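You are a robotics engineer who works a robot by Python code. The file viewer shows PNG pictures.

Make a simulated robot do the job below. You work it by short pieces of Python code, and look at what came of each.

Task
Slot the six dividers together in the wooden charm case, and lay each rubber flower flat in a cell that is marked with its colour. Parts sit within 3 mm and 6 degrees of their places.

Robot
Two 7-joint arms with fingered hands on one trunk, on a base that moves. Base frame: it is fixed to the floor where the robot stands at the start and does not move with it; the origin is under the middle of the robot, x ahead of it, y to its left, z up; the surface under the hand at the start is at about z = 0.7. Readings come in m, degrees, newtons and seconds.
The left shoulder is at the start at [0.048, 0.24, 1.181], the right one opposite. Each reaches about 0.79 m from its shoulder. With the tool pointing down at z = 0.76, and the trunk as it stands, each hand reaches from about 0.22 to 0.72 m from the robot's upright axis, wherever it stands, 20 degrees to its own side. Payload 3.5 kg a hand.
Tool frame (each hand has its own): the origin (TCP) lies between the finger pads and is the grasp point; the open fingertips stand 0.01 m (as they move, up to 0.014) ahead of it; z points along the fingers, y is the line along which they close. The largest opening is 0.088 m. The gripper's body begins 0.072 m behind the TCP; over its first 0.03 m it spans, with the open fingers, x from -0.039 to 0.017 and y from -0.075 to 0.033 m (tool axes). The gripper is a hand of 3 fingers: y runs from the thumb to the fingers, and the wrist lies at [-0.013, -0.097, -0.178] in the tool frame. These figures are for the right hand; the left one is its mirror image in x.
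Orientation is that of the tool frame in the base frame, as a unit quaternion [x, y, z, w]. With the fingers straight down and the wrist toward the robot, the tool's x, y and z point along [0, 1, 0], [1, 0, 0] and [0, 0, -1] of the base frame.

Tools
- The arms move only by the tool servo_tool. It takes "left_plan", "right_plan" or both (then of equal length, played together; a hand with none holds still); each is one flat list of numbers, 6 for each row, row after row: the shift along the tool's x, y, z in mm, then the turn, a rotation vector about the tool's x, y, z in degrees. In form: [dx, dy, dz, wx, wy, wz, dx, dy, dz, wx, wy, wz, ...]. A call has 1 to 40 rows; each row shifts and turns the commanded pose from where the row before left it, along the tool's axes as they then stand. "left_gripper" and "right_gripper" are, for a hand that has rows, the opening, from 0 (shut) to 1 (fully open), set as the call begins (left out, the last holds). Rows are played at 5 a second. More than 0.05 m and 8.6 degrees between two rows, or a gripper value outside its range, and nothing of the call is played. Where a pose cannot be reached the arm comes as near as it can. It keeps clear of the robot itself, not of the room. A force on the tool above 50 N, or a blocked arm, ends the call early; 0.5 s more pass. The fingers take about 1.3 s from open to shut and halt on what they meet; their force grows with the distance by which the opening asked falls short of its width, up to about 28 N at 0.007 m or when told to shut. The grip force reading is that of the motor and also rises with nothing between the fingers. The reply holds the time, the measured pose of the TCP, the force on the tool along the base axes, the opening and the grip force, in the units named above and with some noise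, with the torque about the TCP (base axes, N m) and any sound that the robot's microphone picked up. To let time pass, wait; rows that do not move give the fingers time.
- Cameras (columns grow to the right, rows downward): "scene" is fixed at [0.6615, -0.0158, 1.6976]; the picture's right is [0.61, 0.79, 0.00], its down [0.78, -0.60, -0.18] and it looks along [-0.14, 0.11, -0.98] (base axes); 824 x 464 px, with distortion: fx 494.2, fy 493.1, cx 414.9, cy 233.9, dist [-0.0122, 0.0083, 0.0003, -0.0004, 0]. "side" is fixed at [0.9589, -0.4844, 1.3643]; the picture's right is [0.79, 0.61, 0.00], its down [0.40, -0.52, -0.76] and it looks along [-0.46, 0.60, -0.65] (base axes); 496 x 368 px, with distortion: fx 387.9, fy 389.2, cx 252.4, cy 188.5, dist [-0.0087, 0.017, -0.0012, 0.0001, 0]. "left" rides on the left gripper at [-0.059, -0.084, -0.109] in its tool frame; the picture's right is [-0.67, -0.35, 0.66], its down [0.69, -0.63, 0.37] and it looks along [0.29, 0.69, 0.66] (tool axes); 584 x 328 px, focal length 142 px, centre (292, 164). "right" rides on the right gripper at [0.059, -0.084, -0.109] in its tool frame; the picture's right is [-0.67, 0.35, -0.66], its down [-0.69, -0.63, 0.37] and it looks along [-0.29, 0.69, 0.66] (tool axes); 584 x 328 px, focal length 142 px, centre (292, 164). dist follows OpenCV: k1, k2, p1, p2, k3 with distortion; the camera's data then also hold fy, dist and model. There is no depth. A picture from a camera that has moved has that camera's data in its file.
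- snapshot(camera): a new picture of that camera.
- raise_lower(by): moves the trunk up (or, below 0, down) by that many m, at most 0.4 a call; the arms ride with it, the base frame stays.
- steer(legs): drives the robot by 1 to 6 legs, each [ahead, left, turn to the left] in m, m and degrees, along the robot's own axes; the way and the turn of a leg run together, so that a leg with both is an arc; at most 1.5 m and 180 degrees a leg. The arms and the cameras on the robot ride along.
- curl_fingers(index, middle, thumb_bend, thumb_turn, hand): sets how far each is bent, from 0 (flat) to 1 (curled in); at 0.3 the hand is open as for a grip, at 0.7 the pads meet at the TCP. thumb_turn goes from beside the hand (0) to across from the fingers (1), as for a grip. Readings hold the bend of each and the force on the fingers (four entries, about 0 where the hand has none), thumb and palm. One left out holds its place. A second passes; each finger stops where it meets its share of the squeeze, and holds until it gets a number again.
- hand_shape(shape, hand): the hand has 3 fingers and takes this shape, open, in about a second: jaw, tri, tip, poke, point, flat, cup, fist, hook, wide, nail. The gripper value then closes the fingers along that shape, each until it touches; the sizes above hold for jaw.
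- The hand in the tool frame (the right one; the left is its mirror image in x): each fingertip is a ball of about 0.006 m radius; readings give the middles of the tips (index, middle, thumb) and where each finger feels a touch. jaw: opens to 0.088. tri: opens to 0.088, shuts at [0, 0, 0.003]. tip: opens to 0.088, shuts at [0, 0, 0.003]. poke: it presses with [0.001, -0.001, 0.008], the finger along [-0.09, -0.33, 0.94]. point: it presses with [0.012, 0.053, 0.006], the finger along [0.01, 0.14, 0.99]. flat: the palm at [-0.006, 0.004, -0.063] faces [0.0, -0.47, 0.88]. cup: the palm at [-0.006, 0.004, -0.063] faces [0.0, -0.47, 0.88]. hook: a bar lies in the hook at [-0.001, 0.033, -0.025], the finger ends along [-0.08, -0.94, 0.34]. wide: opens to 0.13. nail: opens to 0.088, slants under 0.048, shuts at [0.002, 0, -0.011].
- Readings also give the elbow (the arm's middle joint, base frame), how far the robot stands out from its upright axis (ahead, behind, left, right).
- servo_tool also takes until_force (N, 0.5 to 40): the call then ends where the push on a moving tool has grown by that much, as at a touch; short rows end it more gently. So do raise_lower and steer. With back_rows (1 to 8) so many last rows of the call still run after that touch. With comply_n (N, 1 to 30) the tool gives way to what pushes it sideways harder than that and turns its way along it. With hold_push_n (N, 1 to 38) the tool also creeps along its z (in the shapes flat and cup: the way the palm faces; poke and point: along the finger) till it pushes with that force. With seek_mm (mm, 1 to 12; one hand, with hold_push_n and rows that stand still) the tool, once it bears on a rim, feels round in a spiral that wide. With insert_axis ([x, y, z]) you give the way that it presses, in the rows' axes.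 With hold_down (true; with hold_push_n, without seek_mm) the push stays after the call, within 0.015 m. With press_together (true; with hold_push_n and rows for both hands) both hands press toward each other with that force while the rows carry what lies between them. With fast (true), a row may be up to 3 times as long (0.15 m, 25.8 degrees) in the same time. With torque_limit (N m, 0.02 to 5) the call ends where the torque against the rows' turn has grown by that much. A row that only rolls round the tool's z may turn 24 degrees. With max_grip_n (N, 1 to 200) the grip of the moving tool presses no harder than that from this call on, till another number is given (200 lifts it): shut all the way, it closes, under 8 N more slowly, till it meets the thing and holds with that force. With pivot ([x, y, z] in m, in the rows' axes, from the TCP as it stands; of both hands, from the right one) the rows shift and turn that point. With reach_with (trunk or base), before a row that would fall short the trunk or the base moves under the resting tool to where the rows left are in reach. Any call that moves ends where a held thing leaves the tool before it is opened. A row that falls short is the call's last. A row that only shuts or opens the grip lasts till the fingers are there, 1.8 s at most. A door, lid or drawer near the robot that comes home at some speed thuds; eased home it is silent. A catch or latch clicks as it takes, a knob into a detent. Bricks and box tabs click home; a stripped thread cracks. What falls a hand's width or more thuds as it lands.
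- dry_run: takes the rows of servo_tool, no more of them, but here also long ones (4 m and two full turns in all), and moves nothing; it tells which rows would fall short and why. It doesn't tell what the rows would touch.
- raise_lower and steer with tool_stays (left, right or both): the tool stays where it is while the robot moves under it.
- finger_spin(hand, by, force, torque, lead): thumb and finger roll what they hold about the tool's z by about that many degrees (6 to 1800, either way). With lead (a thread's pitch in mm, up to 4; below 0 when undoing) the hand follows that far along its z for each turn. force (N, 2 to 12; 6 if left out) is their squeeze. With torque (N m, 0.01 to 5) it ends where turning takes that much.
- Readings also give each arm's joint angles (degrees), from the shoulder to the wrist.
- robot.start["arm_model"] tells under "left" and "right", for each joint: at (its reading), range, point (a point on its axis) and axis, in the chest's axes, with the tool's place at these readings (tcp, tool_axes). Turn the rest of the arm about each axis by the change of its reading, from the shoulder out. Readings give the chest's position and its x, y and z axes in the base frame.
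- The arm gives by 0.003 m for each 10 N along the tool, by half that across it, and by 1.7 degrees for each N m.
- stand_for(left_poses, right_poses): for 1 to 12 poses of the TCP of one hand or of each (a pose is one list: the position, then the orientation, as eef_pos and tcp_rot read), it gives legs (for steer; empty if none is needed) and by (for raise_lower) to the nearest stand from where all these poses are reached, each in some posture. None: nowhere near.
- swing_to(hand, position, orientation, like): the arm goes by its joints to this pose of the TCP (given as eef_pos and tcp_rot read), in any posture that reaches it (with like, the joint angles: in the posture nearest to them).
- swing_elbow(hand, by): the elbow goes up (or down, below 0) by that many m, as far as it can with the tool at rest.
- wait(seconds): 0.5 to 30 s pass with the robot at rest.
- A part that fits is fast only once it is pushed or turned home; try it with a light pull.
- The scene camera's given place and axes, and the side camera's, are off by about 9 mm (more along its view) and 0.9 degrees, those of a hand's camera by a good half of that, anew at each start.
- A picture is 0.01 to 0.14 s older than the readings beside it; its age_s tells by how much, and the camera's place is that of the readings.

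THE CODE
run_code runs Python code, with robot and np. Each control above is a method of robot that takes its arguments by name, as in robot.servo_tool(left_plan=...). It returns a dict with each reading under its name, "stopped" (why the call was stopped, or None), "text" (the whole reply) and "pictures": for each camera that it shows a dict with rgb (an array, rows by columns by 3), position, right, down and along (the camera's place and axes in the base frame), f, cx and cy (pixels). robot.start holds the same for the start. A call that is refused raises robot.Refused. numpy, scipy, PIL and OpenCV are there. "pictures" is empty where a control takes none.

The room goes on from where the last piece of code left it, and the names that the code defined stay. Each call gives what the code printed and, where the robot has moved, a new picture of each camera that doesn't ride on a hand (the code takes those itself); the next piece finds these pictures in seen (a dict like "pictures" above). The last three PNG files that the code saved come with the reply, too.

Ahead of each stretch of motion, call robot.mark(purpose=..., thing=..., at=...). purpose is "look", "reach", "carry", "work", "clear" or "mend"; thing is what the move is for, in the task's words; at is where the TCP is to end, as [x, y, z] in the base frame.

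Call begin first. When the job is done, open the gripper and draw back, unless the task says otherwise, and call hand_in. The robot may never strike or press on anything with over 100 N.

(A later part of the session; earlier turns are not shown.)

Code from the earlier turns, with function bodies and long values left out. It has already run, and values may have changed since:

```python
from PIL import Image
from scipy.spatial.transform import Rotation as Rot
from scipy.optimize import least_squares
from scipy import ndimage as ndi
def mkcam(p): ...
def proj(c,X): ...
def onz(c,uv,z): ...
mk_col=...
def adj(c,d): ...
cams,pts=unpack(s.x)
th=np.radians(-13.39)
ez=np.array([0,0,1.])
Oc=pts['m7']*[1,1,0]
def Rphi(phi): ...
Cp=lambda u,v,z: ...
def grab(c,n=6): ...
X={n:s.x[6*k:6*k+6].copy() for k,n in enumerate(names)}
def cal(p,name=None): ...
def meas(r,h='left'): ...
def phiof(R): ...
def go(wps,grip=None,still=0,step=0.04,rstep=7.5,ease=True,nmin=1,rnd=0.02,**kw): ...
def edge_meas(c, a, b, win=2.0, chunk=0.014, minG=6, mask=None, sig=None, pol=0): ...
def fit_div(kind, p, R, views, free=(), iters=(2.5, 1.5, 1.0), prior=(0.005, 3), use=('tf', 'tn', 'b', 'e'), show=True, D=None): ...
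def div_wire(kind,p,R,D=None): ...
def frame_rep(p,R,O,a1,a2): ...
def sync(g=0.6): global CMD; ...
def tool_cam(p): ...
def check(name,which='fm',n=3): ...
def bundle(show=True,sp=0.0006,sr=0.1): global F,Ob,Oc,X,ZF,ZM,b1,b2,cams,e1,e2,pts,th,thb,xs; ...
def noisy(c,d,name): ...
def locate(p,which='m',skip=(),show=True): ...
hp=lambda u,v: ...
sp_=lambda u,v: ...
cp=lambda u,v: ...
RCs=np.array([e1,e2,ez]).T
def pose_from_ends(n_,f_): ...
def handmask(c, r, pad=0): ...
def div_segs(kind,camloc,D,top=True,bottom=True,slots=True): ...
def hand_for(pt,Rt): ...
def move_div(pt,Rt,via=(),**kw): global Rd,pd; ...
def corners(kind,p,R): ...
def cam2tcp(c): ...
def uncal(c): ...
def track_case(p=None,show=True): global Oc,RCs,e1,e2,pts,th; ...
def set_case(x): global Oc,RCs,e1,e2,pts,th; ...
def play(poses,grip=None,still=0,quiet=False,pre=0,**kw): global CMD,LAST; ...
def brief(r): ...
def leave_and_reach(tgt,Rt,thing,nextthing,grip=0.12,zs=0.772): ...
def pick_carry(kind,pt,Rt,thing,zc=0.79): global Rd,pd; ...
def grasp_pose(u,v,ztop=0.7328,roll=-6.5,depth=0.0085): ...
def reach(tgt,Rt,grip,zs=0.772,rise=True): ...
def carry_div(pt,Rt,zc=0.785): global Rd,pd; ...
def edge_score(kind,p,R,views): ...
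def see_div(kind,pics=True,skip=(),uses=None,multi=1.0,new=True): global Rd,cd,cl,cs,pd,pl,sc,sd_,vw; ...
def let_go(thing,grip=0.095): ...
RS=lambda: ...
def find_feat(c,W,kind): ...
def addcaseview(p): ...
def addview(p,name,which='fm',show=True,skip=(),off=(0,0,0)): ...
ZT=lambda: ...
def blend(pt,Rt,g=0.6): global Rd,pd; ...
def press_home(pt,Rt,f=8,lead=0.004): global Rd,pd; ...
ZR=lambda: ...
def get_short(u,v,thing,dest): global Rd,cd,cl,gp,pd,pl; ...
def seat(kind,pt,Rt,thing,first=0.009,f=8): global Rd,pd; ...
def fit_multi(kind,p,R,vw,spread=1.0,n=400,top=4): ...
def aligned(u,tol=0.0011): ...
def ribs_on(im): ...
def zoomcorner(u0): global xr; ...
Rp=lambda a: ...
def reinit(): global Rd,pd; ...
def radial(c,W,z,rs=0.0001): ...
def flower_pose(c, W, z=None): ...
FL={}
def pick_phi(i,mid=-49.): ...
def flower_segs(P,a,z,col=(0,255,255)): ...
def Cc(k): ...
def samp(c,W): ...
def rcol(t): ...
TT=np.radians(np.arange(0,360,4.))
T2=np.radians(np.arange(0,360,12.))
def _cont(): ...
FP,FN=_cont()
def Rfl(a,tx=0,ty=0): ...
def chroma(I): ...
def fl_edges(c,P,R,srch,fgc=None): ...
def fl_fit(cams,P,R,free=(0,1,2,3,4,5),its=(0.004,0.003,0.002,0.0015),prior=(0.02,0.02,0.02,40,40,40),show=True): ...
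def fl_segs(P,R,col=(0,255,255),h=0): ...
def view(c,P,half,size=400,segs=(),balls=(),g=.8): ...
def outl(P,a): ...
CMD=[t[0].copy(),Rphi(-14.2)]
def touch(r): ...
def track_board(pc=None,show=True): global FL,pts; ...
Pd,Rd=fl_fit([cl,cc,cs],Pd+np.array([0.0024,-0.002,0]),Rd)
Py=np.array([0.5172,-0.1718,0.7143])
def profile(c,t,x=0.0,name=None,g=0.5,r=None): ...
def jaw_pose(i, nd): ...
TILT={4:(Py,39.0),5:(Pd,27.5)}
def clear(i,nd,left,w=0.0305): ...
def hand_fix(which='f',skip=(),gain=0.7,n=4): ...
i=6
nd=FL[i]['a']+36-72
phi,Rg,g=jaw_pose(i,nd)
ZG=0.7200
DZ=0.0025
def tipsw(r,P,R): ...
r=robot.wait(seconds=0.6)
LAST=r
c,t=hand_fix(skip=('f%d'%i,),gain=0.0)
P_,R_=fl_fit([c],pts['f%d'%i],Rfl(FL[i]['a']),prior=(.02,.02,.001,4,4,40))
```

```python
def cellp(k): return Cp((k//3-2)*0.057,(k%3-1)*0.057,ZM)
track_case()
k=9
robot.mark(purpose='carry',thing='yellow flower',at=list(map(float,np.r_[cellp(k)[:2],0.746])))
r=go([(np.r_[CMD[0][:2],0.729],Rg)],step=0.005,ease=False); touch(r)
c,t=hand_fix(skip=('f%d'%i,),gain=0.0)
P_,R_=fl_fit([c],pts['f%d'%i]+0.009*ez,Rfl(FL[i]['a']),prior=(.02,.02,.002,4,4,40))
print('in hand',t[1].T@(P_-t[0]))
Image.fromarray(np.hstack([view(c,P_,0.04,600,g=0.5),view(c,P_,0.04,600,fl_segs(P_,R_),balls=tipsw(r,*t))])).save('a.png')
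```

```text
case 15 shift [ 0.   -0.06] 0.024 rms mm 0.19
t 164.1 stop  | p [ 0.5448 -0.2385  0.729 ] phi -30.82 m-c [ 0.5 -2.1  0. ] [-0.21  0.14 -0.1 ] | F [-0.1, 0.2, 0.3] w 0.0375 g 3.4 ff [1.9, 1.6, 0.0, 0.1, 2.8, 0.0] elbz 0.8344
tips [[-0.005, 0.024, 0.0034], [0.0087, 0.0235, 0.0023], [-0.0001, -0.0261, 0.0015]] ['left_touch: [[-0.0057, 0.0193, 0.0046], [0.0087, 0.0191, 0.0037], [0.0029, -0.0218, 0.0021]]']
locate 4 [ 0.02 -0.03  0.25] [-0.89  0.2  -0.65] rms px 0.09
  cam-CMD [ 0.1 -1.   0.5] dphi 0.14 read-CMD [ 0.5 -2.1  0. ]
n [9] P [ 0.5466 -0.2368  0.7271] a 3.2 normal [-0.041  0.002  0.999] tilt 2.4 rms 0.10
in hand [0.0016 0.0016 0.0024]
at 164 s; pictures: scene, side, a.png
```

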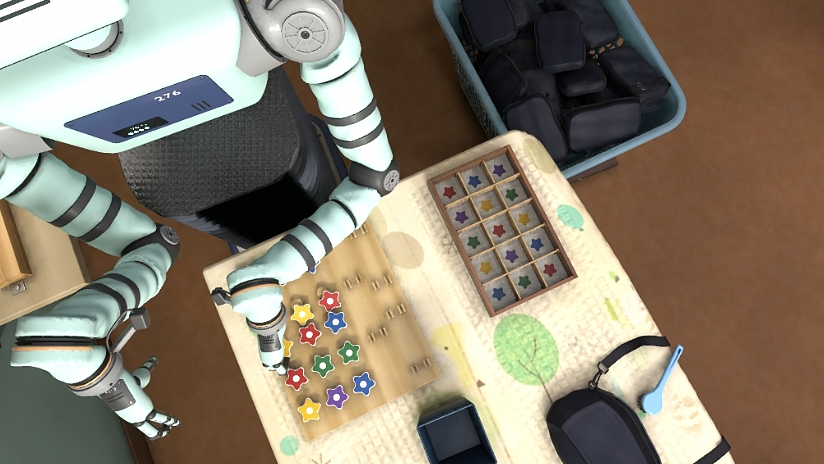

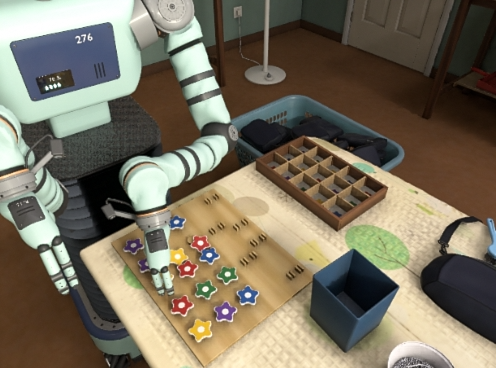

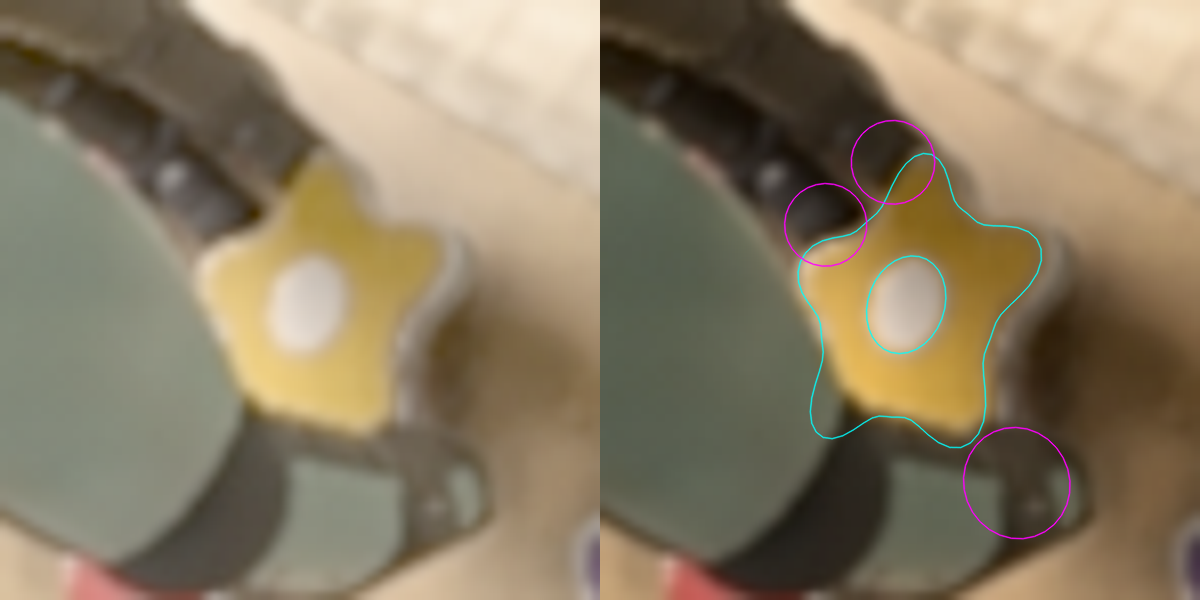

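```python
def fl_edges(c,P,R,srch,fgc=None):
    W=P+FP@R.T; N=FN@R.T; pxmm=np.linalg.norm(P-c['t'])/c['f']; off=max(0.0014,pxmm*1.1)
    s=np.arange(-srch-off-.0002,srch+off+.0002,0.0001); o=int(off/0.0001)
    I=samp(c,W[:,None,:]+s[None,:,None]*N[:,None,:])
    wh=np.median(samp(c,P+(0.0025*np.c_[np.cos(T2),np.sin(T2),0*T2])@R.T),0); wh=wh/np.linalg.norm(wh)
    if np.linalg.norm(wh-1/np.sqrt(3))>0.13: wh=np.ones(3)/np.sqrt(3)
    inn=samp(c,P+(0.0105*np.c_[np.cos(TT),np.sin(TT),0*TT])@R.T)
    pe=inn-np.outer(inn@wh,wh); sat=np.linalg.norm(pe,axis=1); sel=sat>=np.percentile(sat,55)
    fg=np.median(inn[sel],0); dv=fg-(fg@wh)*wh; s0=np.linalg.norm(dv); dv/=s0
    g=ndi.gaussian_filter1d(I@dv,1.5,axis=1); dg=-np.gradient(g,axis=1); ok=np.abs(s)<=srch; out=[]
    for j in range(len(W)):
        i=np.argmax(np.where(ok,dg[j],-9)); i0=i-o; i1=i+o
        if not ok[i-1] or not ok[i+1]: continue
        a=g[j,i0]; b=g[j,i:i1+1].min()
        if a<0.45*s0 or b>0.62*a: continue
        pe=I[j,i0]-(I[j,i0]@wh)*wh
        if pe@dv<0.9*np.linalg.norm(pe): continue
        if I[j,i:i1+1].min(1).max()<I[j,i0].min()+14: continue     # a white rim must follow, not a finger
        thr=(a+max(min(b,0.15*a),0))/2; k=i0+np.argmax(g[j,i0:i1+1]<thr)
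        if k==i0: continue
        se=s[k-1]+0.0001*(g[j,k-1]-thr)/(g[j,k-1]-g[j,k])
        out.append((j,proj(c,W[j]+se*N[j])[0]))
    return out,fg
def in_hand(c,t,prev=None,show=True):
    h,Rh=prev or (np.array([0.0013,0.0018,0.0030]),Rot.from_rotvec([0,0,0]).as_matrix())
    P0=t[0]+t[1]@h; R0=t[1]@Rh@RH0
    P_,R_=fl_fit([c],P0,R0,its=(0.003,0.002,0.0015),prior=(.01,.01,.0012,3,3,20),show=False)
    h=t[1].T@(P_-t[0]); Rh=t[1].T@R_@RH0.T; rv=np.degrees(Rot.from_matrix(Rh).as_rotvec())
    e,_=fl_edges(c,P_,R_,0.0015)
    if show: print('  in hand',np.round(h*1e3,1),'rot',np.round(rv,1),'n',len(e))
    return h,Rh,P_,R_,e
RH0=np.array([[0,-1,0],[-1,0,0],[0,0,-1.]])   # flower axes in the tool: a petal toward the thumb, face up
h,Rh,P_,R_,e=in_hand(c,t)
im=view(c,P_,0.04,600,fl_segs(P_,R_))
for k_ in (7,3,9): fl_fit([c],pts['f%d'%k_],Rfl(FL[k_]['a']),prior=(.02,.02,.001,4,4,40)) if k_!=9 else None
Image.fromarray(im).save('a.png')
pts.pop('f6',None)
def place_pose(k,h,Rh,z):
    # tool pose that puts the flower over mark k, petals as the mark's
    Rf=Rh@RH0; yaw=np.degrees(np.arctan2((Rphi(0)@Rf)[1,0],(Rphi(0)@Rf)[0,0]))
    ph=(np.degrees(th)-90-yaw+67+36)%72-36-67; R=Rphi(ph)
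    return ph,R,np.r_[cellp(k)[:2]-(R@h)[:2],z]
ph,Rp,pp=place_pose(k,h,Rh,0.757); print(ph,pp)
p0=CMD[0].copy()
r=go([(np.r_[p0[:2],0.768],Rg),(np.r_[pp[:2],0.772],Rp),(pp,Rp)],step=0.04,rnd=0.025); touch(r)
c,t=hand_fix('m'); h,Rh,P_,R_,e=in_hand(c,t,(h,Rh))
print('flower-mark',(P_-cellp(k))*1e3)
Image.fromarray(np.hstack([view(c,P_,0.07,600,g=0.6),view(c,P_,0.07,600,fl_segs(P_,R_)+fl_segs(np.r_[P_[:2],ZM],R_,(255,255,0)),balls=tipsw(r,*t))])).save('b.png')
```

```text
in hand [1.7 1.7 3.5] rot [-0.4  2.9 -0.2] n 73
n [73] P [ 0.5599 -0.1815  0.7154] a 59.8 normal [-0.034  0.005  0.999] tilt 2.0 rms 0.28
n [104] P [ 0.4839 -0.2232  0.7179] a 62.6 normal [0.017 0.007 1.   ] tilt 1.0 rms 0.41
-67.20252685076488 [0.6613 0.17   0.757 ]
t 167.9 stop  | p [0.6612 0.1692 0.757 ] phi -67.16 m-c [-0.1 -0.8  0. ] [0.2  0.16 0.05] | F [-0.8, 0.7, -0.8] w 0.0332 g 2.6 ff [1.1, 1.7, 0.0, 0.0, 2.6, 0.0] elbz 0.9582
tips [[-0.0049, 0.0205, 0.0036], [0.0098, 0.0219, 0.0038], [0.0007, -0.0255, 0.0028]] ['left_touch: [[-0.005, 0.0162, 0.0027], [0.009, 0.0185, 0.0039], [0.0017, -0.0208, 0.0034]]']
locate 3 [-0.03 -0.02  0.  ] [ 0.08 -0.48 -0.63] rms px 0.03
  cam-CMD [-0.4 -2.1 -0.5] dphi 0.09 read-CMD [-0.1 -0.8  0. ]
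  in hand [5.4 0.8 5.9] rot [-0.9 -0.4  6.2] n 68
flower-mark [ 2.6213  0.1797 47.6234]
at 168 s; pictures: scene, side, a.png, b.png
```

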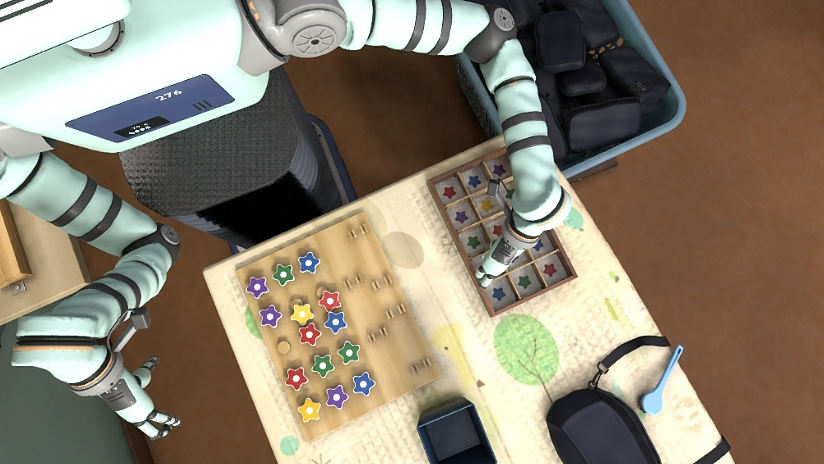

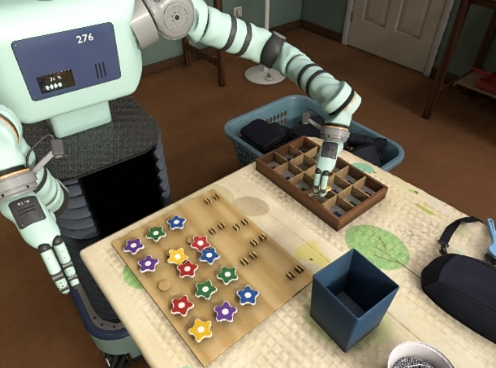

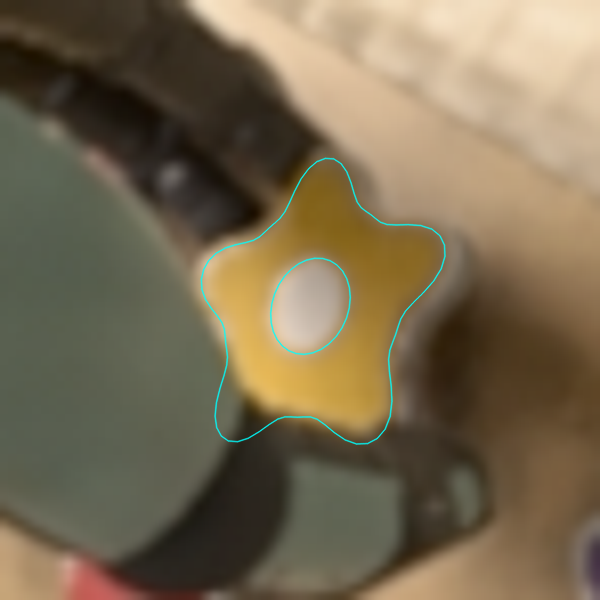

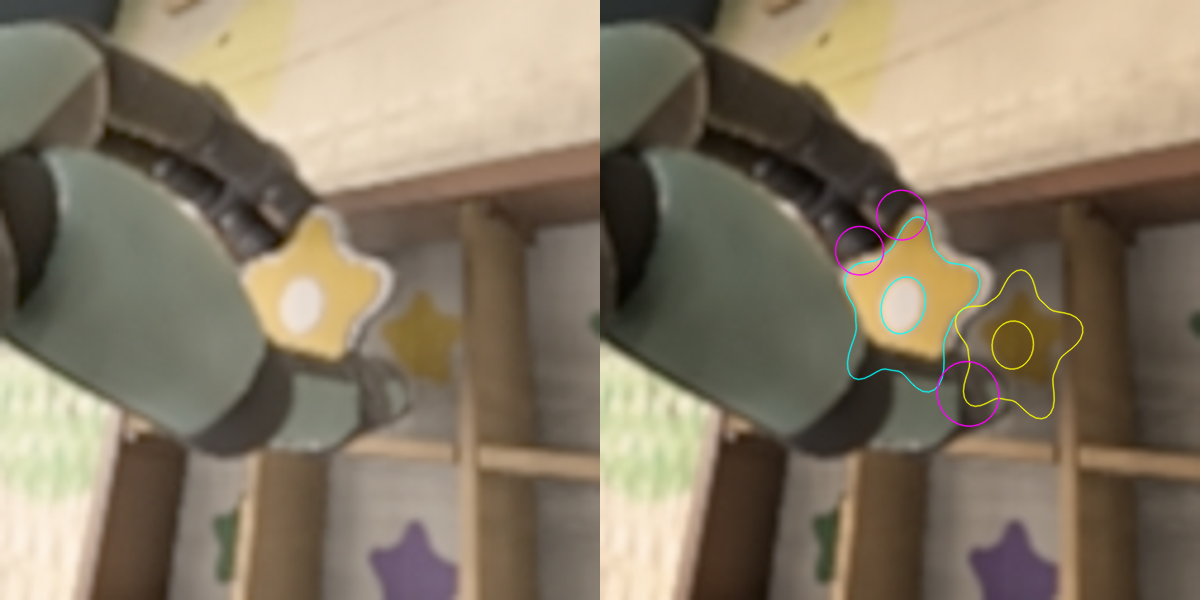

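```python
ps=grab('side',6); cs=cal(ps)
for dz in (0.0034,0.0059):
    P0=t[0]+t[1]@np.array([0.004,-0.001,dz]) if dz<.004 else P_
    P2,R2=fl_fit([c,cs],P0,R_,its=(0.002,0.0015,0.0015),prior=(.01,.01,.003,3,3,20)); print(t[1].T@(P2-t[0]))
P3,R3=fl_fit([c],t[0]+t[1]@np.array([0.004,-0.001,0.0034]),R_,its=(0.002,0.0015),prior=(.01,.01,.00005,3,3,20)); print(t[1].T@(P3-t[0]), P3-cellp(k))
Image.fromarray(np.hstack([view(cs,P_,0.05,400),view(cs,P_,0.05,400,fl_segs(P3,R3)),view(cs,P_,0.05,400,fl_segs(P_,R_))])).save('a.png')
Image.fromarray(np.hstack([view(c,P_,0.035,600,fl_segs(P3,R3),g=0.6),view(c,P_,0.035,600,fl_segs(P_,R_),g=0.6)])).save('b.png')
```

```text
n [67, 18] P [0.6657 0.1696 0.7513] a 34.6 normal [0.014 0.017 1.   ] tilt 1.3 rms 0.33
[0.0051 0.0002 0.0052]
n [68, 17] P [0.6657 0.1696 0.7513] a 34.5 normal [0.015 0.017 1.   ] tilt 1.3 rms 0.34
[0.0051 0.0003 0.0052]
n [68] P [0.6644 0.1705 0.7531] a 34.2 normal [0.041 0.01  0.999] tilt 2.4 rms 0.25
[ 0.0043 -0.0011  0.0034] [0.0009 0.0014 0.0501]
at 168 s; pictures: a.png, b.png
```

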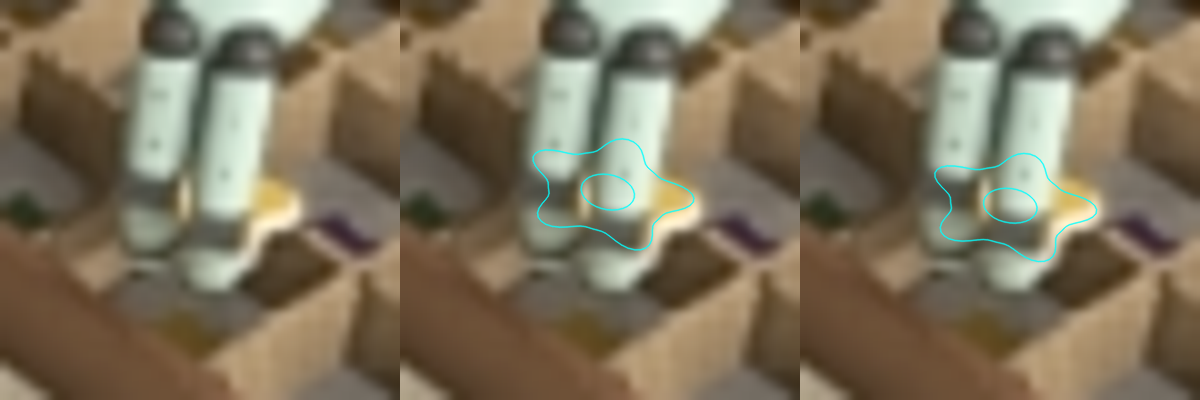

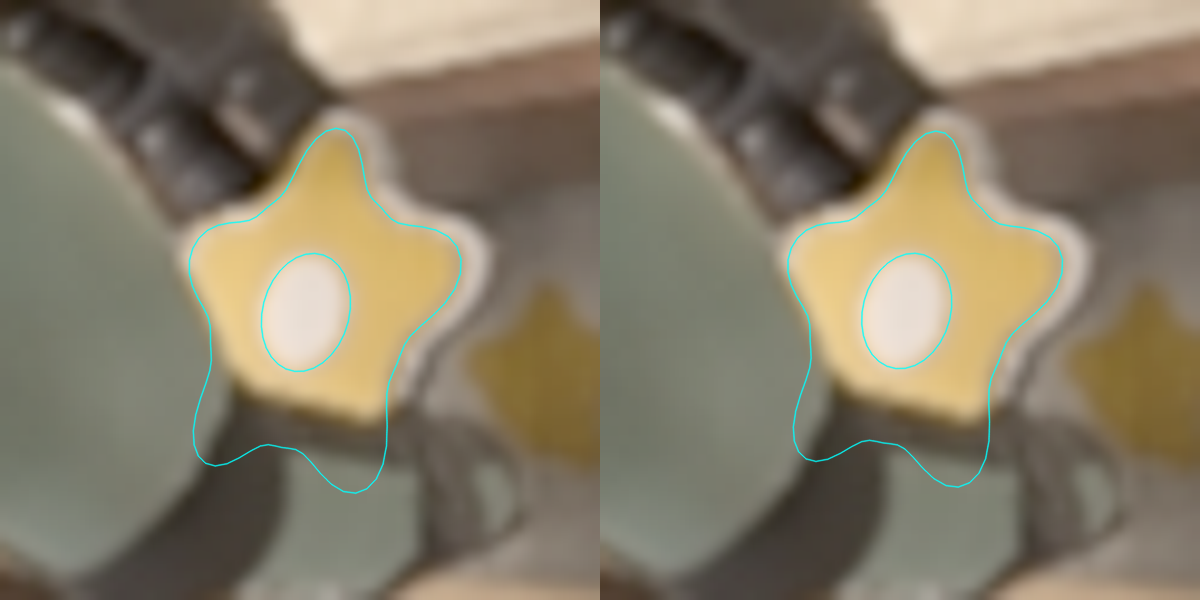

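```python
def in_hand(c,t,prev=None,show=True,hz=0.0034):
    h,Rh=prev or (np.array([0.0013,0.0015,hz]),np.eye(3))
    ray=t[0]+t[1]@h-c['t']; P0=t[0]+t[1]@h; P0=P0+ray*((hz-h[2])/(t[1][:,2]@ray))
    P_,R_=fl_fit([c],P0,t[1]@Rh@RH0,its=(0.004,0.003,0.002,0.0015),prior=(.01,.01,.0001,3,3,20),show=False)
    h=t[1].T@(P_-t[0]); Rh=t[1].T@R_@RH0.T; rv=np.degrees(Rot.from_matrix(Rh).as_rotvec())
    e,_=fl_edges(c,P_,R_,0.0015)
    if show: print('  in hand',np.round(h*1e3,1),'rot',np.round(rv,1),'n',len(e))
    return h,Rh,P_,R_,e
def yawerr(R_): return (np.degrees(np.arctan2(R_[1,0],R_[0,0])-th)+90+36)%72-36
h,Rh,P_,R_,e=in_hand(c,t,(h,Rh))
ZP=0.7440
ph,Rp,pp=place_pose(k,h,Rh,ZP); print(ph,pp,CMD[0])
r=go([(np.r_[pp[:2],0.751],Rp),(pp,Rp)],step=0.006,rnd=0.003,ease=False); touch(r)
c,t=hand_fix('m',gain=0); h,Rh,P_,R_,e=in_hand(c,t,(h,Rh))
print('flower-mark',(P_-cellp(k))*1e3,yawerr(R_))
Image.fromarray(np.hstack([view(c,P_,0.07,600,g=0.6),view(c,P_,0.07,600,fl_segs(P_,R_)+fl_segs(np.r_[P_[:2],ZM],R_,(255,255,0)),balls=tipsw(r,*t))])).save('b.png')
```

```text
in hand [ 4.3 -1.   3.4] rot [ 0.1 -2.2  6.7] n 68
-60.30660862314221 [0.6603 0.166  0.744 ] [0.661  0.1685 0.7567]
t 169.0 stop  | p [0.661  0.1666 0.745 ] phi -60.09 m-c [0.7 0.6 1. ] [-0.2   0.3   0.21] | F [1.4, 0.2, 0.4] w 0.033 g 3.2 ff [2.9, 1.7, 0.0, 0.0, 2.8, 0.1] elbz 0.9512
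tips [[-0.0048, 0.0203, 0.0038], [0.0098, 0.0219, 0.0038], [-0.0003, -0.026, 0.003]] ['left_touch: [[-0.0067, 0.0189, 0.0049], [0.0087, 0.0174, 0.0039], [0.0015, -0.0215, 0.0022]]']
locate 3 [-0.02  0.01 -0.05] [-0.14 -0.41  0.56] rms px 0.04
  cam-CMD [ 0.8 -0.1  1. ] dphi 0.28 read-CMD [0.7 0.6 1. ]
  in hand [ 4.5 -1.3  3.4] rot [-0.  -2.2  7.5] n 68
flower-mark [ 0.7334  0.2515 38.6254] -0.4952994364498977
at 169 s; pictures: scene, side, b.png
```

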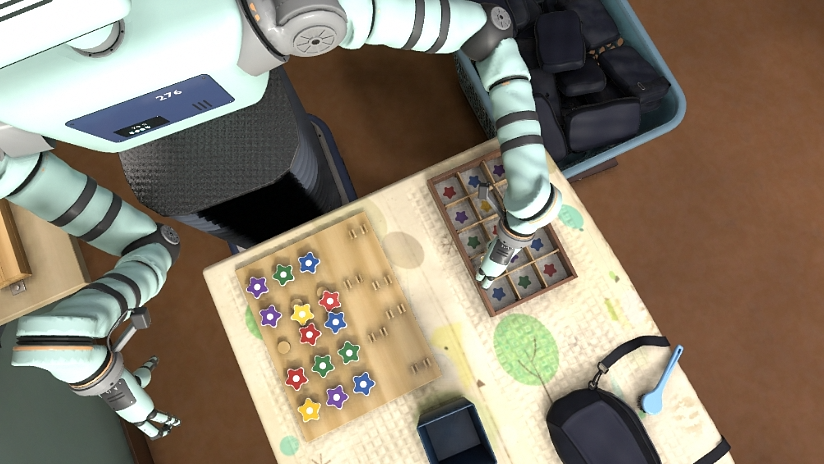

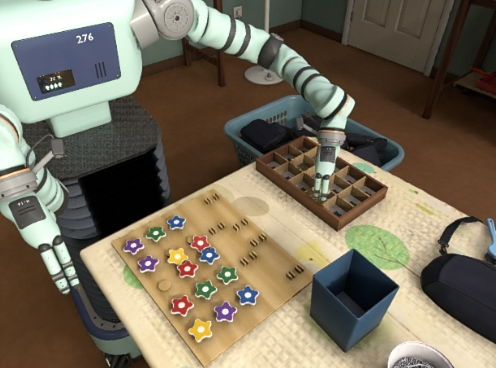

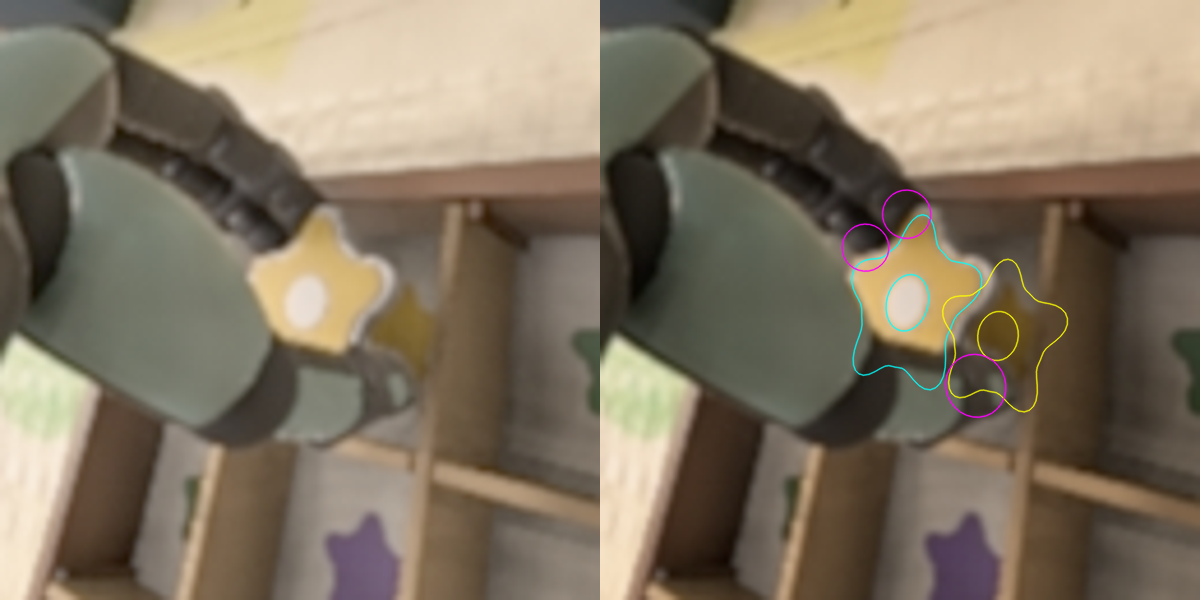

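```python
robot.mark(purpose='clear',thing='yellow flower',at=list(map(float,np.r_[CMD[0][:2],0.76])))
r=play([],grip=0.56,still=1); touch(r)
c,t=hand_fix('m',skip=('m%d'%k,),gain=0)
HF=0.006
def see_placed(c,k,show=True,cams=None):
    W=cellp(k)+HF*ez; best=None
    f=find_feat(c,W,'f'); P0=f[1] if f else W
    P_,R_=fl_fit(cams or [c],P0,Rfl(np.degrees(th)-90),its=(0.004,0.003,0.002,0.0015),prior=(.01,.01,.0005,4,4,30),show=False)
    e,_=fl_edges(c,P_,R_,0.0015); d=RCs.T@(P_-cellp(k))
    if show: print('  cell',k,'off',np.round(d*1e3,1),'yaw %.1f'%yawerr(R_),'tilt %.1f'%np.degrees(np.arccos(R_[2,2])),'n',len(e))
    return P_,R_
P_,R_=see_placed(c,k)
Image.fromarray(np.hstack([view(c,P_,0.06,600,g=0.6),view(c,P_,0.06,600,fl_segs(P_,R_)+fl_segs(cellp(k)+HF*ez,Rfl(np.degrees(th)-90),(255,0,255)))])).save('b.png')
```

```text
t 170.7 stop  | p [0.6613 0.1672 0.7459] phi -60.09 m-c [1.  1.2 1.9] [-0.06  0.22  0.21] | F [0.0, 2.5, 1.6] w 0.0504 g 0.0 ff [2.4, 0.4, 0.0, 0.1, 0.4, 0.0] elbz 0.9512
tips [[-0.0048, 0.0328, 0.0031], [0.0101, 0.0319, 0.0029], [-0.0007, -0.032, 0.0018]] ['left_touch: [[-0.008, 0.0348, 0.0091], [0.0125, 0.0312, 0.01], [-0.0044, -0.0353, 0.0096]]']
  cam-CMD [0.7 0.7 1.4] dphi 0.33 read-CMD [1.  1.2 1.9]
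  cell 9 off [ 3.3 -4.5  4.5] yaw -6.7 tilt 0.3 n 85
at 171 s; pictures: scene, side, b.png
```

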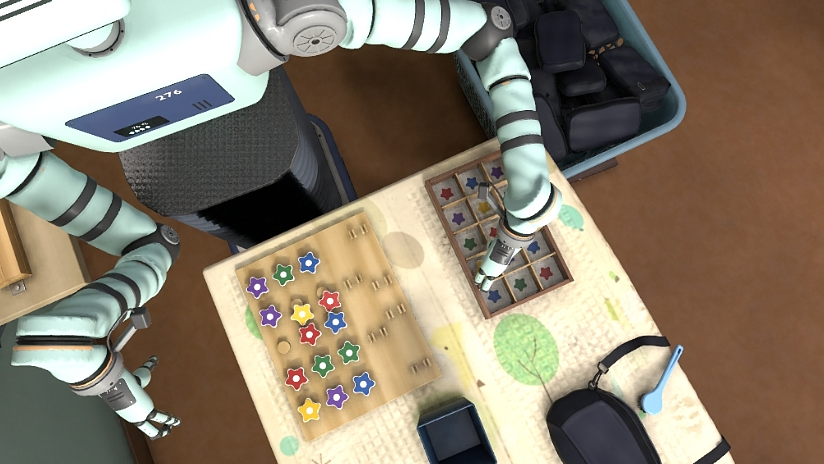

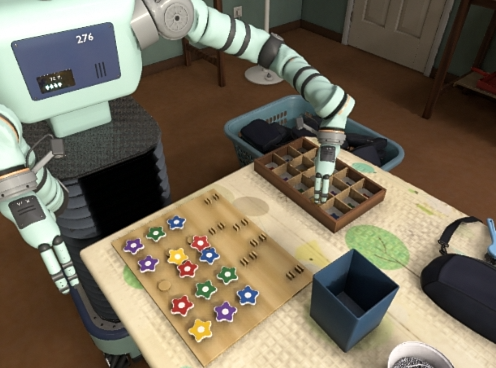

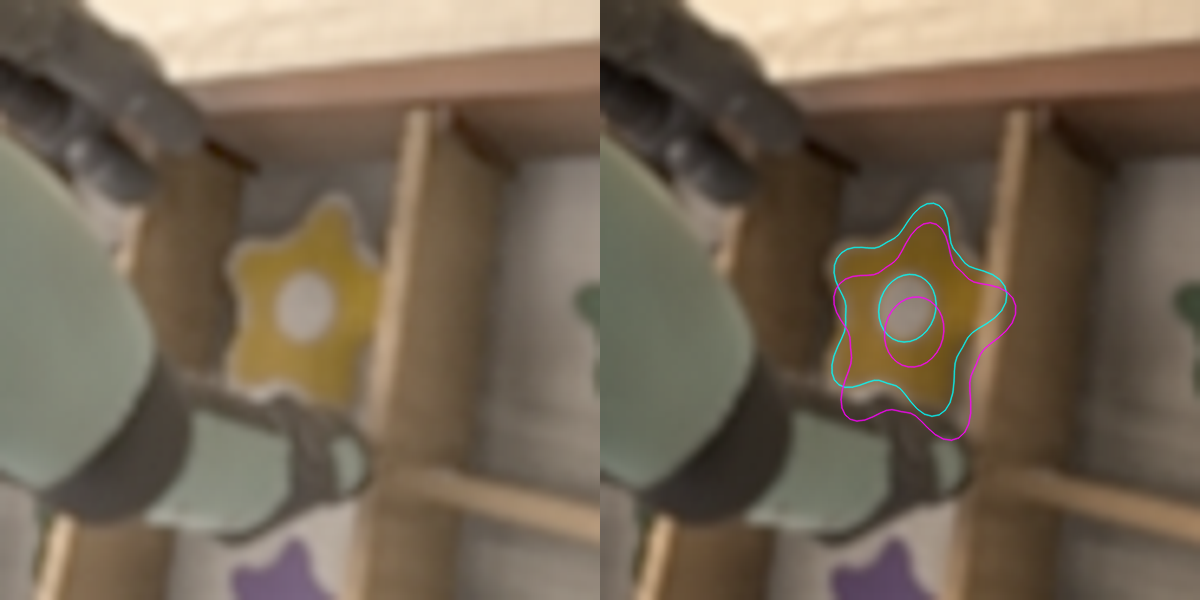

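```python
CMD[0]=t[0].copy()-np.array([0.0003,0.0005,0.0005])
r=go([(np.r_[CMD[0][:2],0.760],CMD[1])],step=0.01,ease=False); touch(r)
placed={9:'yellow'}; 
def track_case(p=None,show=True,guess=None):
    p=p or grab('scene',3); c=cal(p)
    if guess is not None: set_case(np.array([Oc[0],Oc[1],th])+guess)
    for it in range(2):
        A_=[];B_=[]
        for i_ in range(15):
            if i_ in placed: continue
            f=find_feat(c,cellp(i_),'m')
            if f is not None: A_.append(((i_//3-2)*.057,(i_%3-1)*.057)); B_.append(f[1][:2])
        if len(A_)<3: print('case: only',len(A_),'marks'); return c
        A_=np.array(A_);B_=np.array(B_)
        def rs(x):
            R=np.array([[np.cos(x[2]),-np.sin(x[2])],[np.sin(x[2]),np.cos(x[2])]]); return ((A_@R.T+x[:2]-B_)/0.00015).ravel()
        so=least_squares(rs,[Oc[0],Oc[1],th],loss='soft_l1',x_scale=.001); x=so.x
        if show and it==0: print('case',len(A_),'shift',np.round((x[:2]-Oc[:2])*1e3,2),round(np.degrees(x[2]-th),3),'rms mm',round(np.sqrt(np.mean(so.fun**2))*.15,2))
        set_case(x)
    return c
O_old=Oc.copy(); th_old=th
cc=track_case(guess=np.array([-0.001,-0.008,-0.015])); print(Oc-O_old,np.degrees(th-th_old))
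c,t=hand_fix('m',skip=('m9',))
P_,R_=see_placed(c,k)
Image.fromarray(np.hstack([view(cc,Oc+ZM*ez if Oc[2]<0.1 else Oc,0.19,600),view(c,P_,0.06,600,fl_segs(P_,R_)+fl_segs(cellp(k)+HF*ez,Rfl(np.degrees(th)-90),(255,0,255)))])).save('b.png')
```

```text
t 171.7 stop  | p [0.661  0.1674 0.7585] phi -60.09 m-c [ 0.2  1.1 -1.5] [-0.06  0.22  0.21] | F [0.0, 0.2, -1.6] w 0.0518 g 0.0 ff [0.0, 0.0, 0.0, 0.1, 0.0, 0.1] elbz 0.9595
tips [[-0.0053, 0.0324, 0.004], [0.0088, 0.0298, 0.0033], [0.0, -0.0322, 0.0025]] []
case 9 shift [ 0.49 -0.54] -0.197 rms mm 0.22
[-0.0005 -0.0085  0.    ] -1.0602738194044694
locate 3 [-0.03 -0.   -0.03] [-0.03 -0.6  -0.02] rms px 0.04
  cam-CMD [-0.1  0.3 -0. ] dphi 0.20 read-CMD [ 0.2  1.1 -1.5]
  cell 9 off [2.4 3.8 5.6] yaw -5.8 tilt 0.9 n 89
at 172 s; pictures: scene, side, b.png
```

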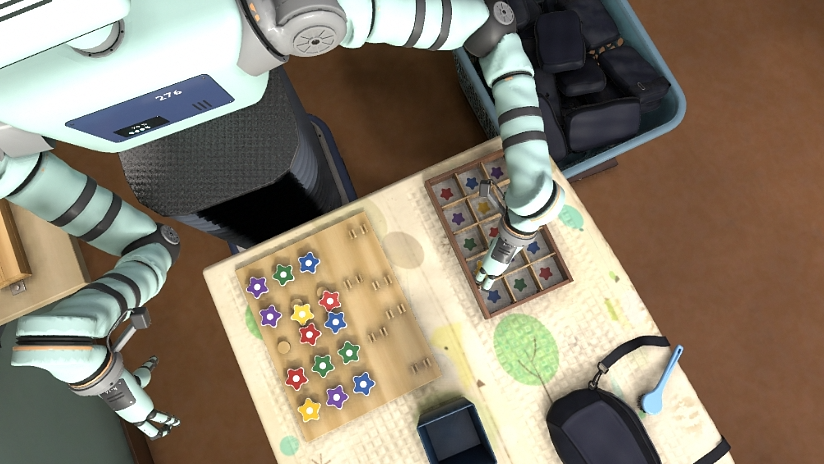

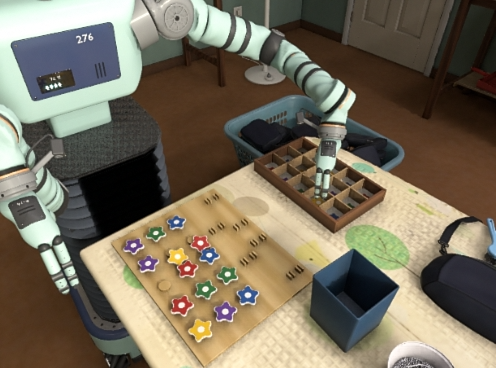

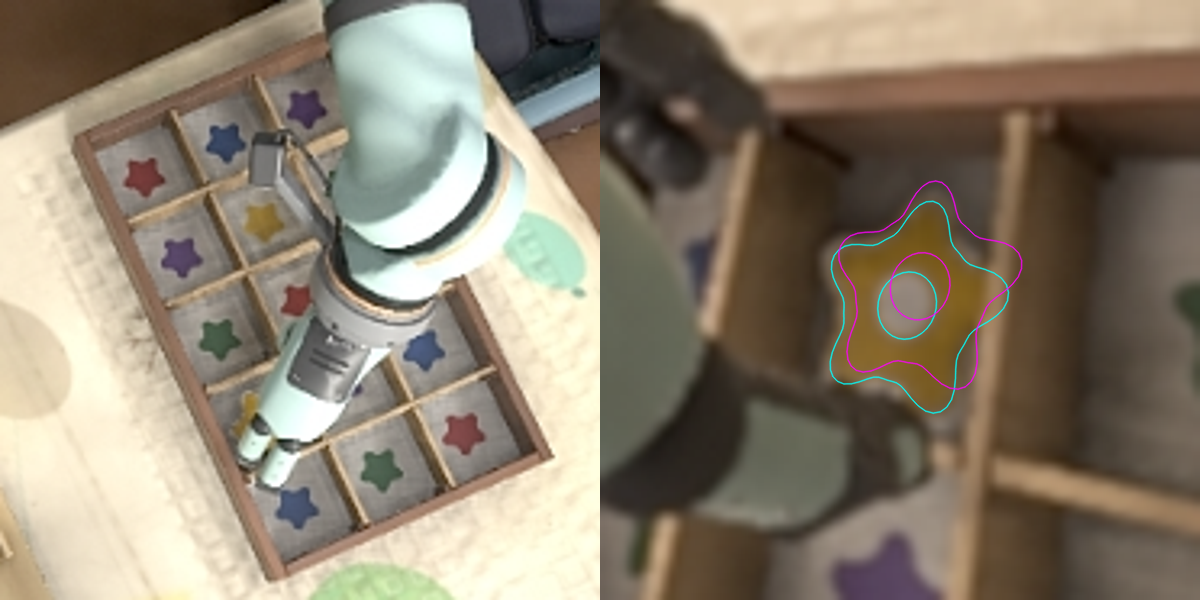

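```python
pc=grab('scene',3); cc=cal(pc)
for q in ((418,412),(470,399),(493,457),(432,463)): print(np.round(np.array(onz(cc,np.array(q,float),0.81)).ravel(),3))
def locate2(p,names,show=True):
    c0=mkcam(p); c=cal(p); o={}
    for n in names:
        f=find_feat(c,pts[n],n[0])
        if f is not None: f=find_feat(c,f[1],n[0])
        if f is not None: o[n]=f[0]
    if not o:
        print('  no landmarks'); return c,0
    W=np.array([pts[n] for n in o]); q=np.array(list(o.values()))
    def rs(d): return np.r_[((proj(adj(noisy(c0,d,p['name']),X[p['name']]),W)-q)/0.15).ravel(),d[:3]/np.radians(0.1),d[3:]/0.0009]
    so=least_squares(rs,np.zeros(6),loss='soft_l1',x_scale=.001); d=so.x
    if show: print('  locate',len(o),np.round(d[3:]*1e3,1),'rms px %.2f'%(np.sqrt(np.mean(so.fun[:-6]**2))*.15),end='')
    return adj(noisy(c0,d,p['name']),X[p['name']]),len(o)
def board_names(skip=()): return [n for n in pts if n[0]=='f' and n[1]!='c' and n not in skip]
def case_names(skip=()): return [n for n in pts if (n[0]=='m' and int(n[1:]) not in placed or n[:2]=='fc') and n not in skip]
def hand_fix(names,gain=0.7,n=3):
    p=grab('left',n); c,m=locate2(p,names); t=cam2tcp(uncal(c)); e=t[0]-CMD[0]
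    print('  cam-CMD',np.round(e*1e3,1),'dphi %.2f'%(phiof(t[1])-phiof(CMD[1])),'read-CMD',np.round((meas(LAST)[0]-CMD[0])*1e3,1))
    CMD[0]=CMD[0]+gain*(1 if m else 0.4)*e
    return c,t
def jaw_pose(i,nd):
    R=Rphi(nd); return nd,R,FL[i]['p'][:2]-(R@np.array([0.0003,0.0015,0]))[:2]
def via(a,b,z):
    # keep to the robot's side of the pen cup
    s=(-0.06-a[1])/(b[1]-a[1]) if abs(b[1]-a[1])>1e-6 else -1
    if 0<s<1 and a[0]+s*(b[0]-a[0])>0.672: return [(np.array([0.668,-0.06,z]),s)]
    return []
def slerp(Ra,Rb,s): return Rot.from_rotvec(s*Rot.from_matrix(Rb@Ra.T).as_rotvec()).as_matrix()@Ra
GO=0.55; ZP=0.7485
def to_flower(i,nd):
    global phi,Rg,g
    phi,Rg,g=jaw_pose(i,nd); name=FL[i]['col']+' flower'
    robot.mark(purpose='reach',thing=name,at=list(map(float,np.r_[g,ZG])))
    p0,R0=CMD[0].copy(),CMD[1].copy()
    w=[(np.r_[p0[:2],0.766],R0)] if p0[2]<0.757 else []
    w+=[(q,slerp(R0,Rg,s)) for q,s in via(p0,g,0.768)]
    r=go(w+[(np.r_[g,0.757],Rg),(np.r_[g,0.736],Rg)],grip=GO,step=0.045,rnd=0.018,quiet=True)
    c,t=hand_fix(board_names())
    P_,R_=fl_fit([c],pts['f%d'%i],Rfl(FL[i]['a']),prior=(.01,.01,.0001,1,1,30),its=(.003,.002,.0015),show=False)
    da=(np.degrees(np.arctan2(R_[1,0],R_[0,0]))-FL[i]['a']+36)%72-36
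    print('  target seen',np.round((P_-pts['f%d'%i])*1e3,1),'da %.1f'%da,'w',r['left_width'],'elbz',r['left_elbow'][2])
    return c,t,P_,da
def take(i,force=3):
    r=go([(np.r_[g,ZG+0.0002],Rg)],step=0.008,quiet=True)
    r=play([],grip=0.0,still=3,max_grip_n=force); touch(r)
    c,t=hand_fix(board_names(('f%d'%i,)),gain=0.3); hh=in_hand(c,t,hz=t[0][2]-0.7170)
    return r,c,t,hh
i=9; c,t,P_,da=to_flower(i,FL[i]['a']+36-144)
r,c,t,hh=take(i)
Image.fromarray(np.hstack([view(c,hh[2],0.04,500,g=0.6),view(c,hh[2],0.04,500,fl_segs(hh[2],hh[3]),balls=tipsw(r,*t))])).save('a.png')
```

```text
[ 0.786 -0.095  0.81 ]
[ 0.823 -0.012  0.81 ]
[ 0.918 -0.04   0.81 ]
[ 0.864 -0.126  0.81 ]
  locate 6 [-1.1  2.  -0.3] rms px 0.13  cam-CMD [1.8 1.7 0.3] dphi 0.42 read-CMD [ 2.   1.4 -0.8]
  target seen [-0.2  0.1 -0. ] da -0.9 w 0.048 elbz 0.8787
t 177.6 stop  | p [ 0.6082 -0.2492  0.7208] phi -64.71 m-c [-0.2 -0.8  0.6] [-0.39  0.15  0.26] | F [0.7, 0.7, -0.4] w 0.0336 g 2.3 ff [1.4, 1.4, 0.1, 0.0, 2.5, 0.0] elbz 0.8769
tips [[-0.005, 0.0172, 0.0031], [0.009, 0.0225, 0.0033], [-0.0001, -0.0266, 0.002]] ['left_touch: [[-0.0044, 0.0141, 0.0029], [0.0114, 0.0187, 0.003], [0.0006, -0.0205, 0.0024]]']
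  locate 5 [-1.  -0.6 -0.3] rms px 0.12  cam-CMD [-0.4 -0.5 -0. ] dphi 0.44 read-CMD [-0.2 -0.8  0.6]
  in hand [ 6.4 -1.8  3.2] rot [ 0.8  0.2 15.4] n 68
at 178 s; pictures: scene, side, a.png
```

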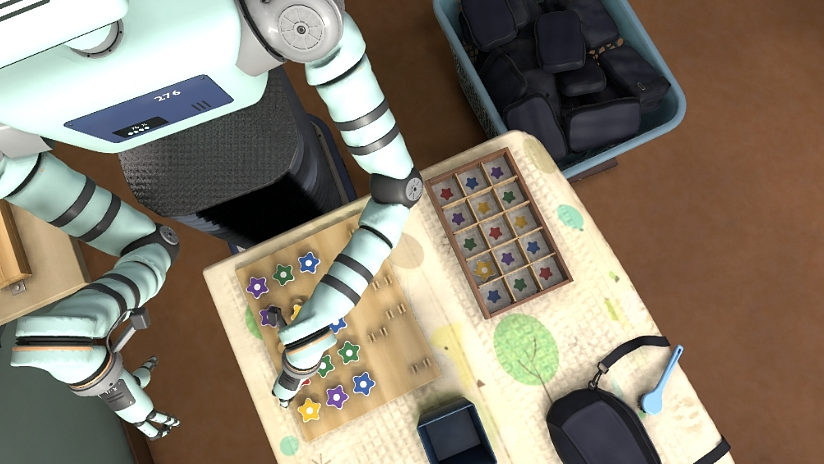

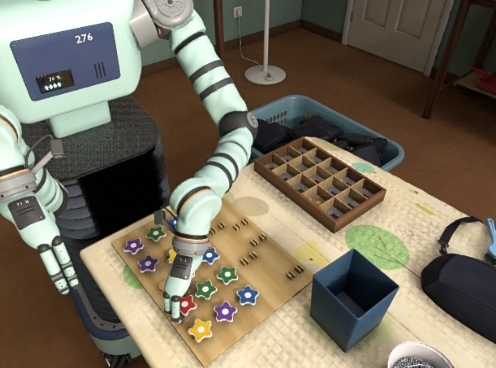

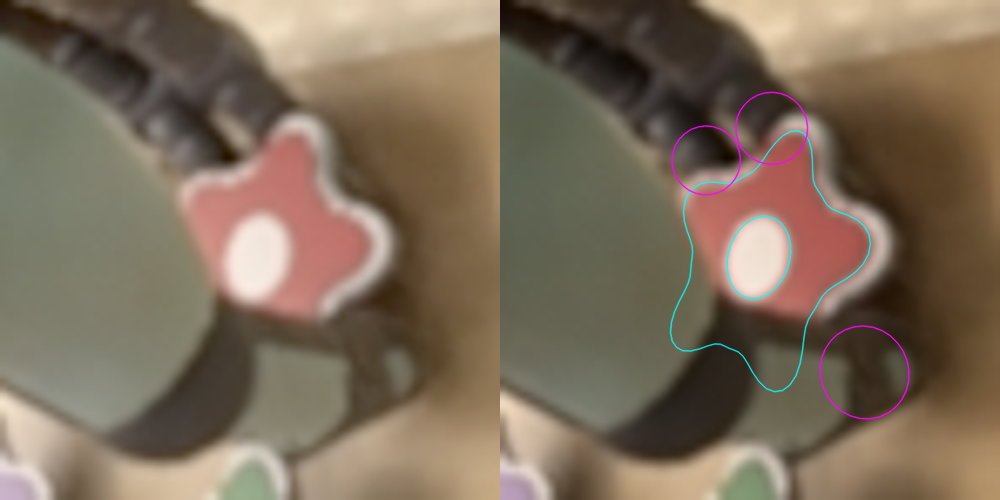

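```python
def place_pose(k,h,Rh,z,mid=-60.):
    Rf=Rh@RH0; yaw=np.degrees(np.arctan2((Rphi(0)@Rf)[1,0],(Rphi(0)@Rf)[0,0]))
    ph=(np.degrees(th)-90-yaw-mid+36)%72-36+mid; R=Rphi(ph)
    return ph,R,np.r_[cellp(k)[:2]-(R@h)[:2],z]
def note_placed(k,cc):
    P_,R_=see_placed(cc,k); pts['fc%d'%k]=np.r_[P_[:2],ZM+HF]; return P_,R_
def carry(i,k,hh,hz=None):
    h,Rh=hh[:2]; name=FL[i]['col']+' flower'; assert mk_col[k]==FL[i]['col'] and k not in placed
    ph,Rp,pp=place_pose(k,h,Rh,0.759); hz=hz or h[2]
    robot.mark(purpose='carry',thing=name,at=list(map(float,np.r_[pp[:2],ZP])))
    p0,R0=CMD[0].copy(),CMD[1].copy(); pts.pop('f%d'%i,None)
    w=[(np.r_[p0[:2],0.762],R0)]+[(q,slerp(R0,Rp,s)) for q,s in via(p0,pp,0.770)]+[(np.r_[pp[:2],0.773],Rp),(pp,Rp)]
    r=go(w,step=0.045,rnd=0.022,quiet=True); touch(r)
    if r['stopped']: return r,None,None,None
    c,t=hand_fix(case_names()); hh=in_hand(c,t,(h,Rh),hz=hz)
    ph,Rp,pp=place_pose(k,hh[0],hh[1],ZP,mid=ph)
    r=go([(np.r_[pp[:2],0.752],Rp),(pp,Rp)],step=0.006,rnd=0.003,ease=False,quiet=True)
    c,t=hand_fix(case_names(),gain=0); hh=in_hand(c,t,hh[:2],hz=hz)
    print('  flower-mark (case axes)',np.round(RCs.T@(hh[2]-cellp(k))*1e3,1),'yaw %.1f'%yawerr(hh[3]),'phi %.1f'%ph,'w',r['left_width'],r['left_finger forces'])
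    return r,c,t,hh
cc=track_case(); _=note_placed(9,cc)
k=14; r,c,t,hh=carry(i,k,hh)
if c is not None: Image.fromarray(np.hstack([view(c,hh[2],0.07,500,g=0.6),view(c,hh[2],0.07,500,fl_segs(hh[2],hh[3])+fl_segs(np.r_[hh[2][:2],ZM],hh[3],(255,255,0)),balls=tipsw(r,*t))])).save('a.png')
```

```text
case 14 shift [-0.01 -0.06] -0.022 rms mm 0.16
  cell 9 off [2.5 4.  6. ] yaw -6.8 tilt 2.9 n 112
tips [[-0.005, 0.0172, 0.0031], [0.009, 0.0225, 0.0033], [0.0006, -0.0252, 0.0022]] ['left_touch: [[-0.0044, 0.0128, 0.0022], [0.0113, 0.0168, 0.0028], [0.0017, -0.021, 0.0026]]']
  locate 5 [ 0.3 -1.4 -0.2] rms px 0.17  cam-CMD [ 0.2 -1.4 -0.2] dphi 0.06 read-CMD [ 0.3 -0.3 -0.7]
  in hand [ 7.  -1.9  3.2] rot [ 1.5  0.2 15.9] n 62
  locate 4 [ 1.4 -0.5  0.4] rms px 0.09  cam-CMD [-0.5 -0.6 -0.8] dphi 0.21 read-CMD [-0.4  0.1  0.8]
  in hand [ 7.1 -2.   3.2] rot [ 1.1  0.2 15.7] n 64
  flower-mark (case axes) [-0.4 -0.6 41.6] yaw 0.3 phi -52.2 w 0.0321 [1.2, 1.2, 0.0, 0.0, 2.3, 0.1]
at 182 s; pictures: scene, side, a.png
```

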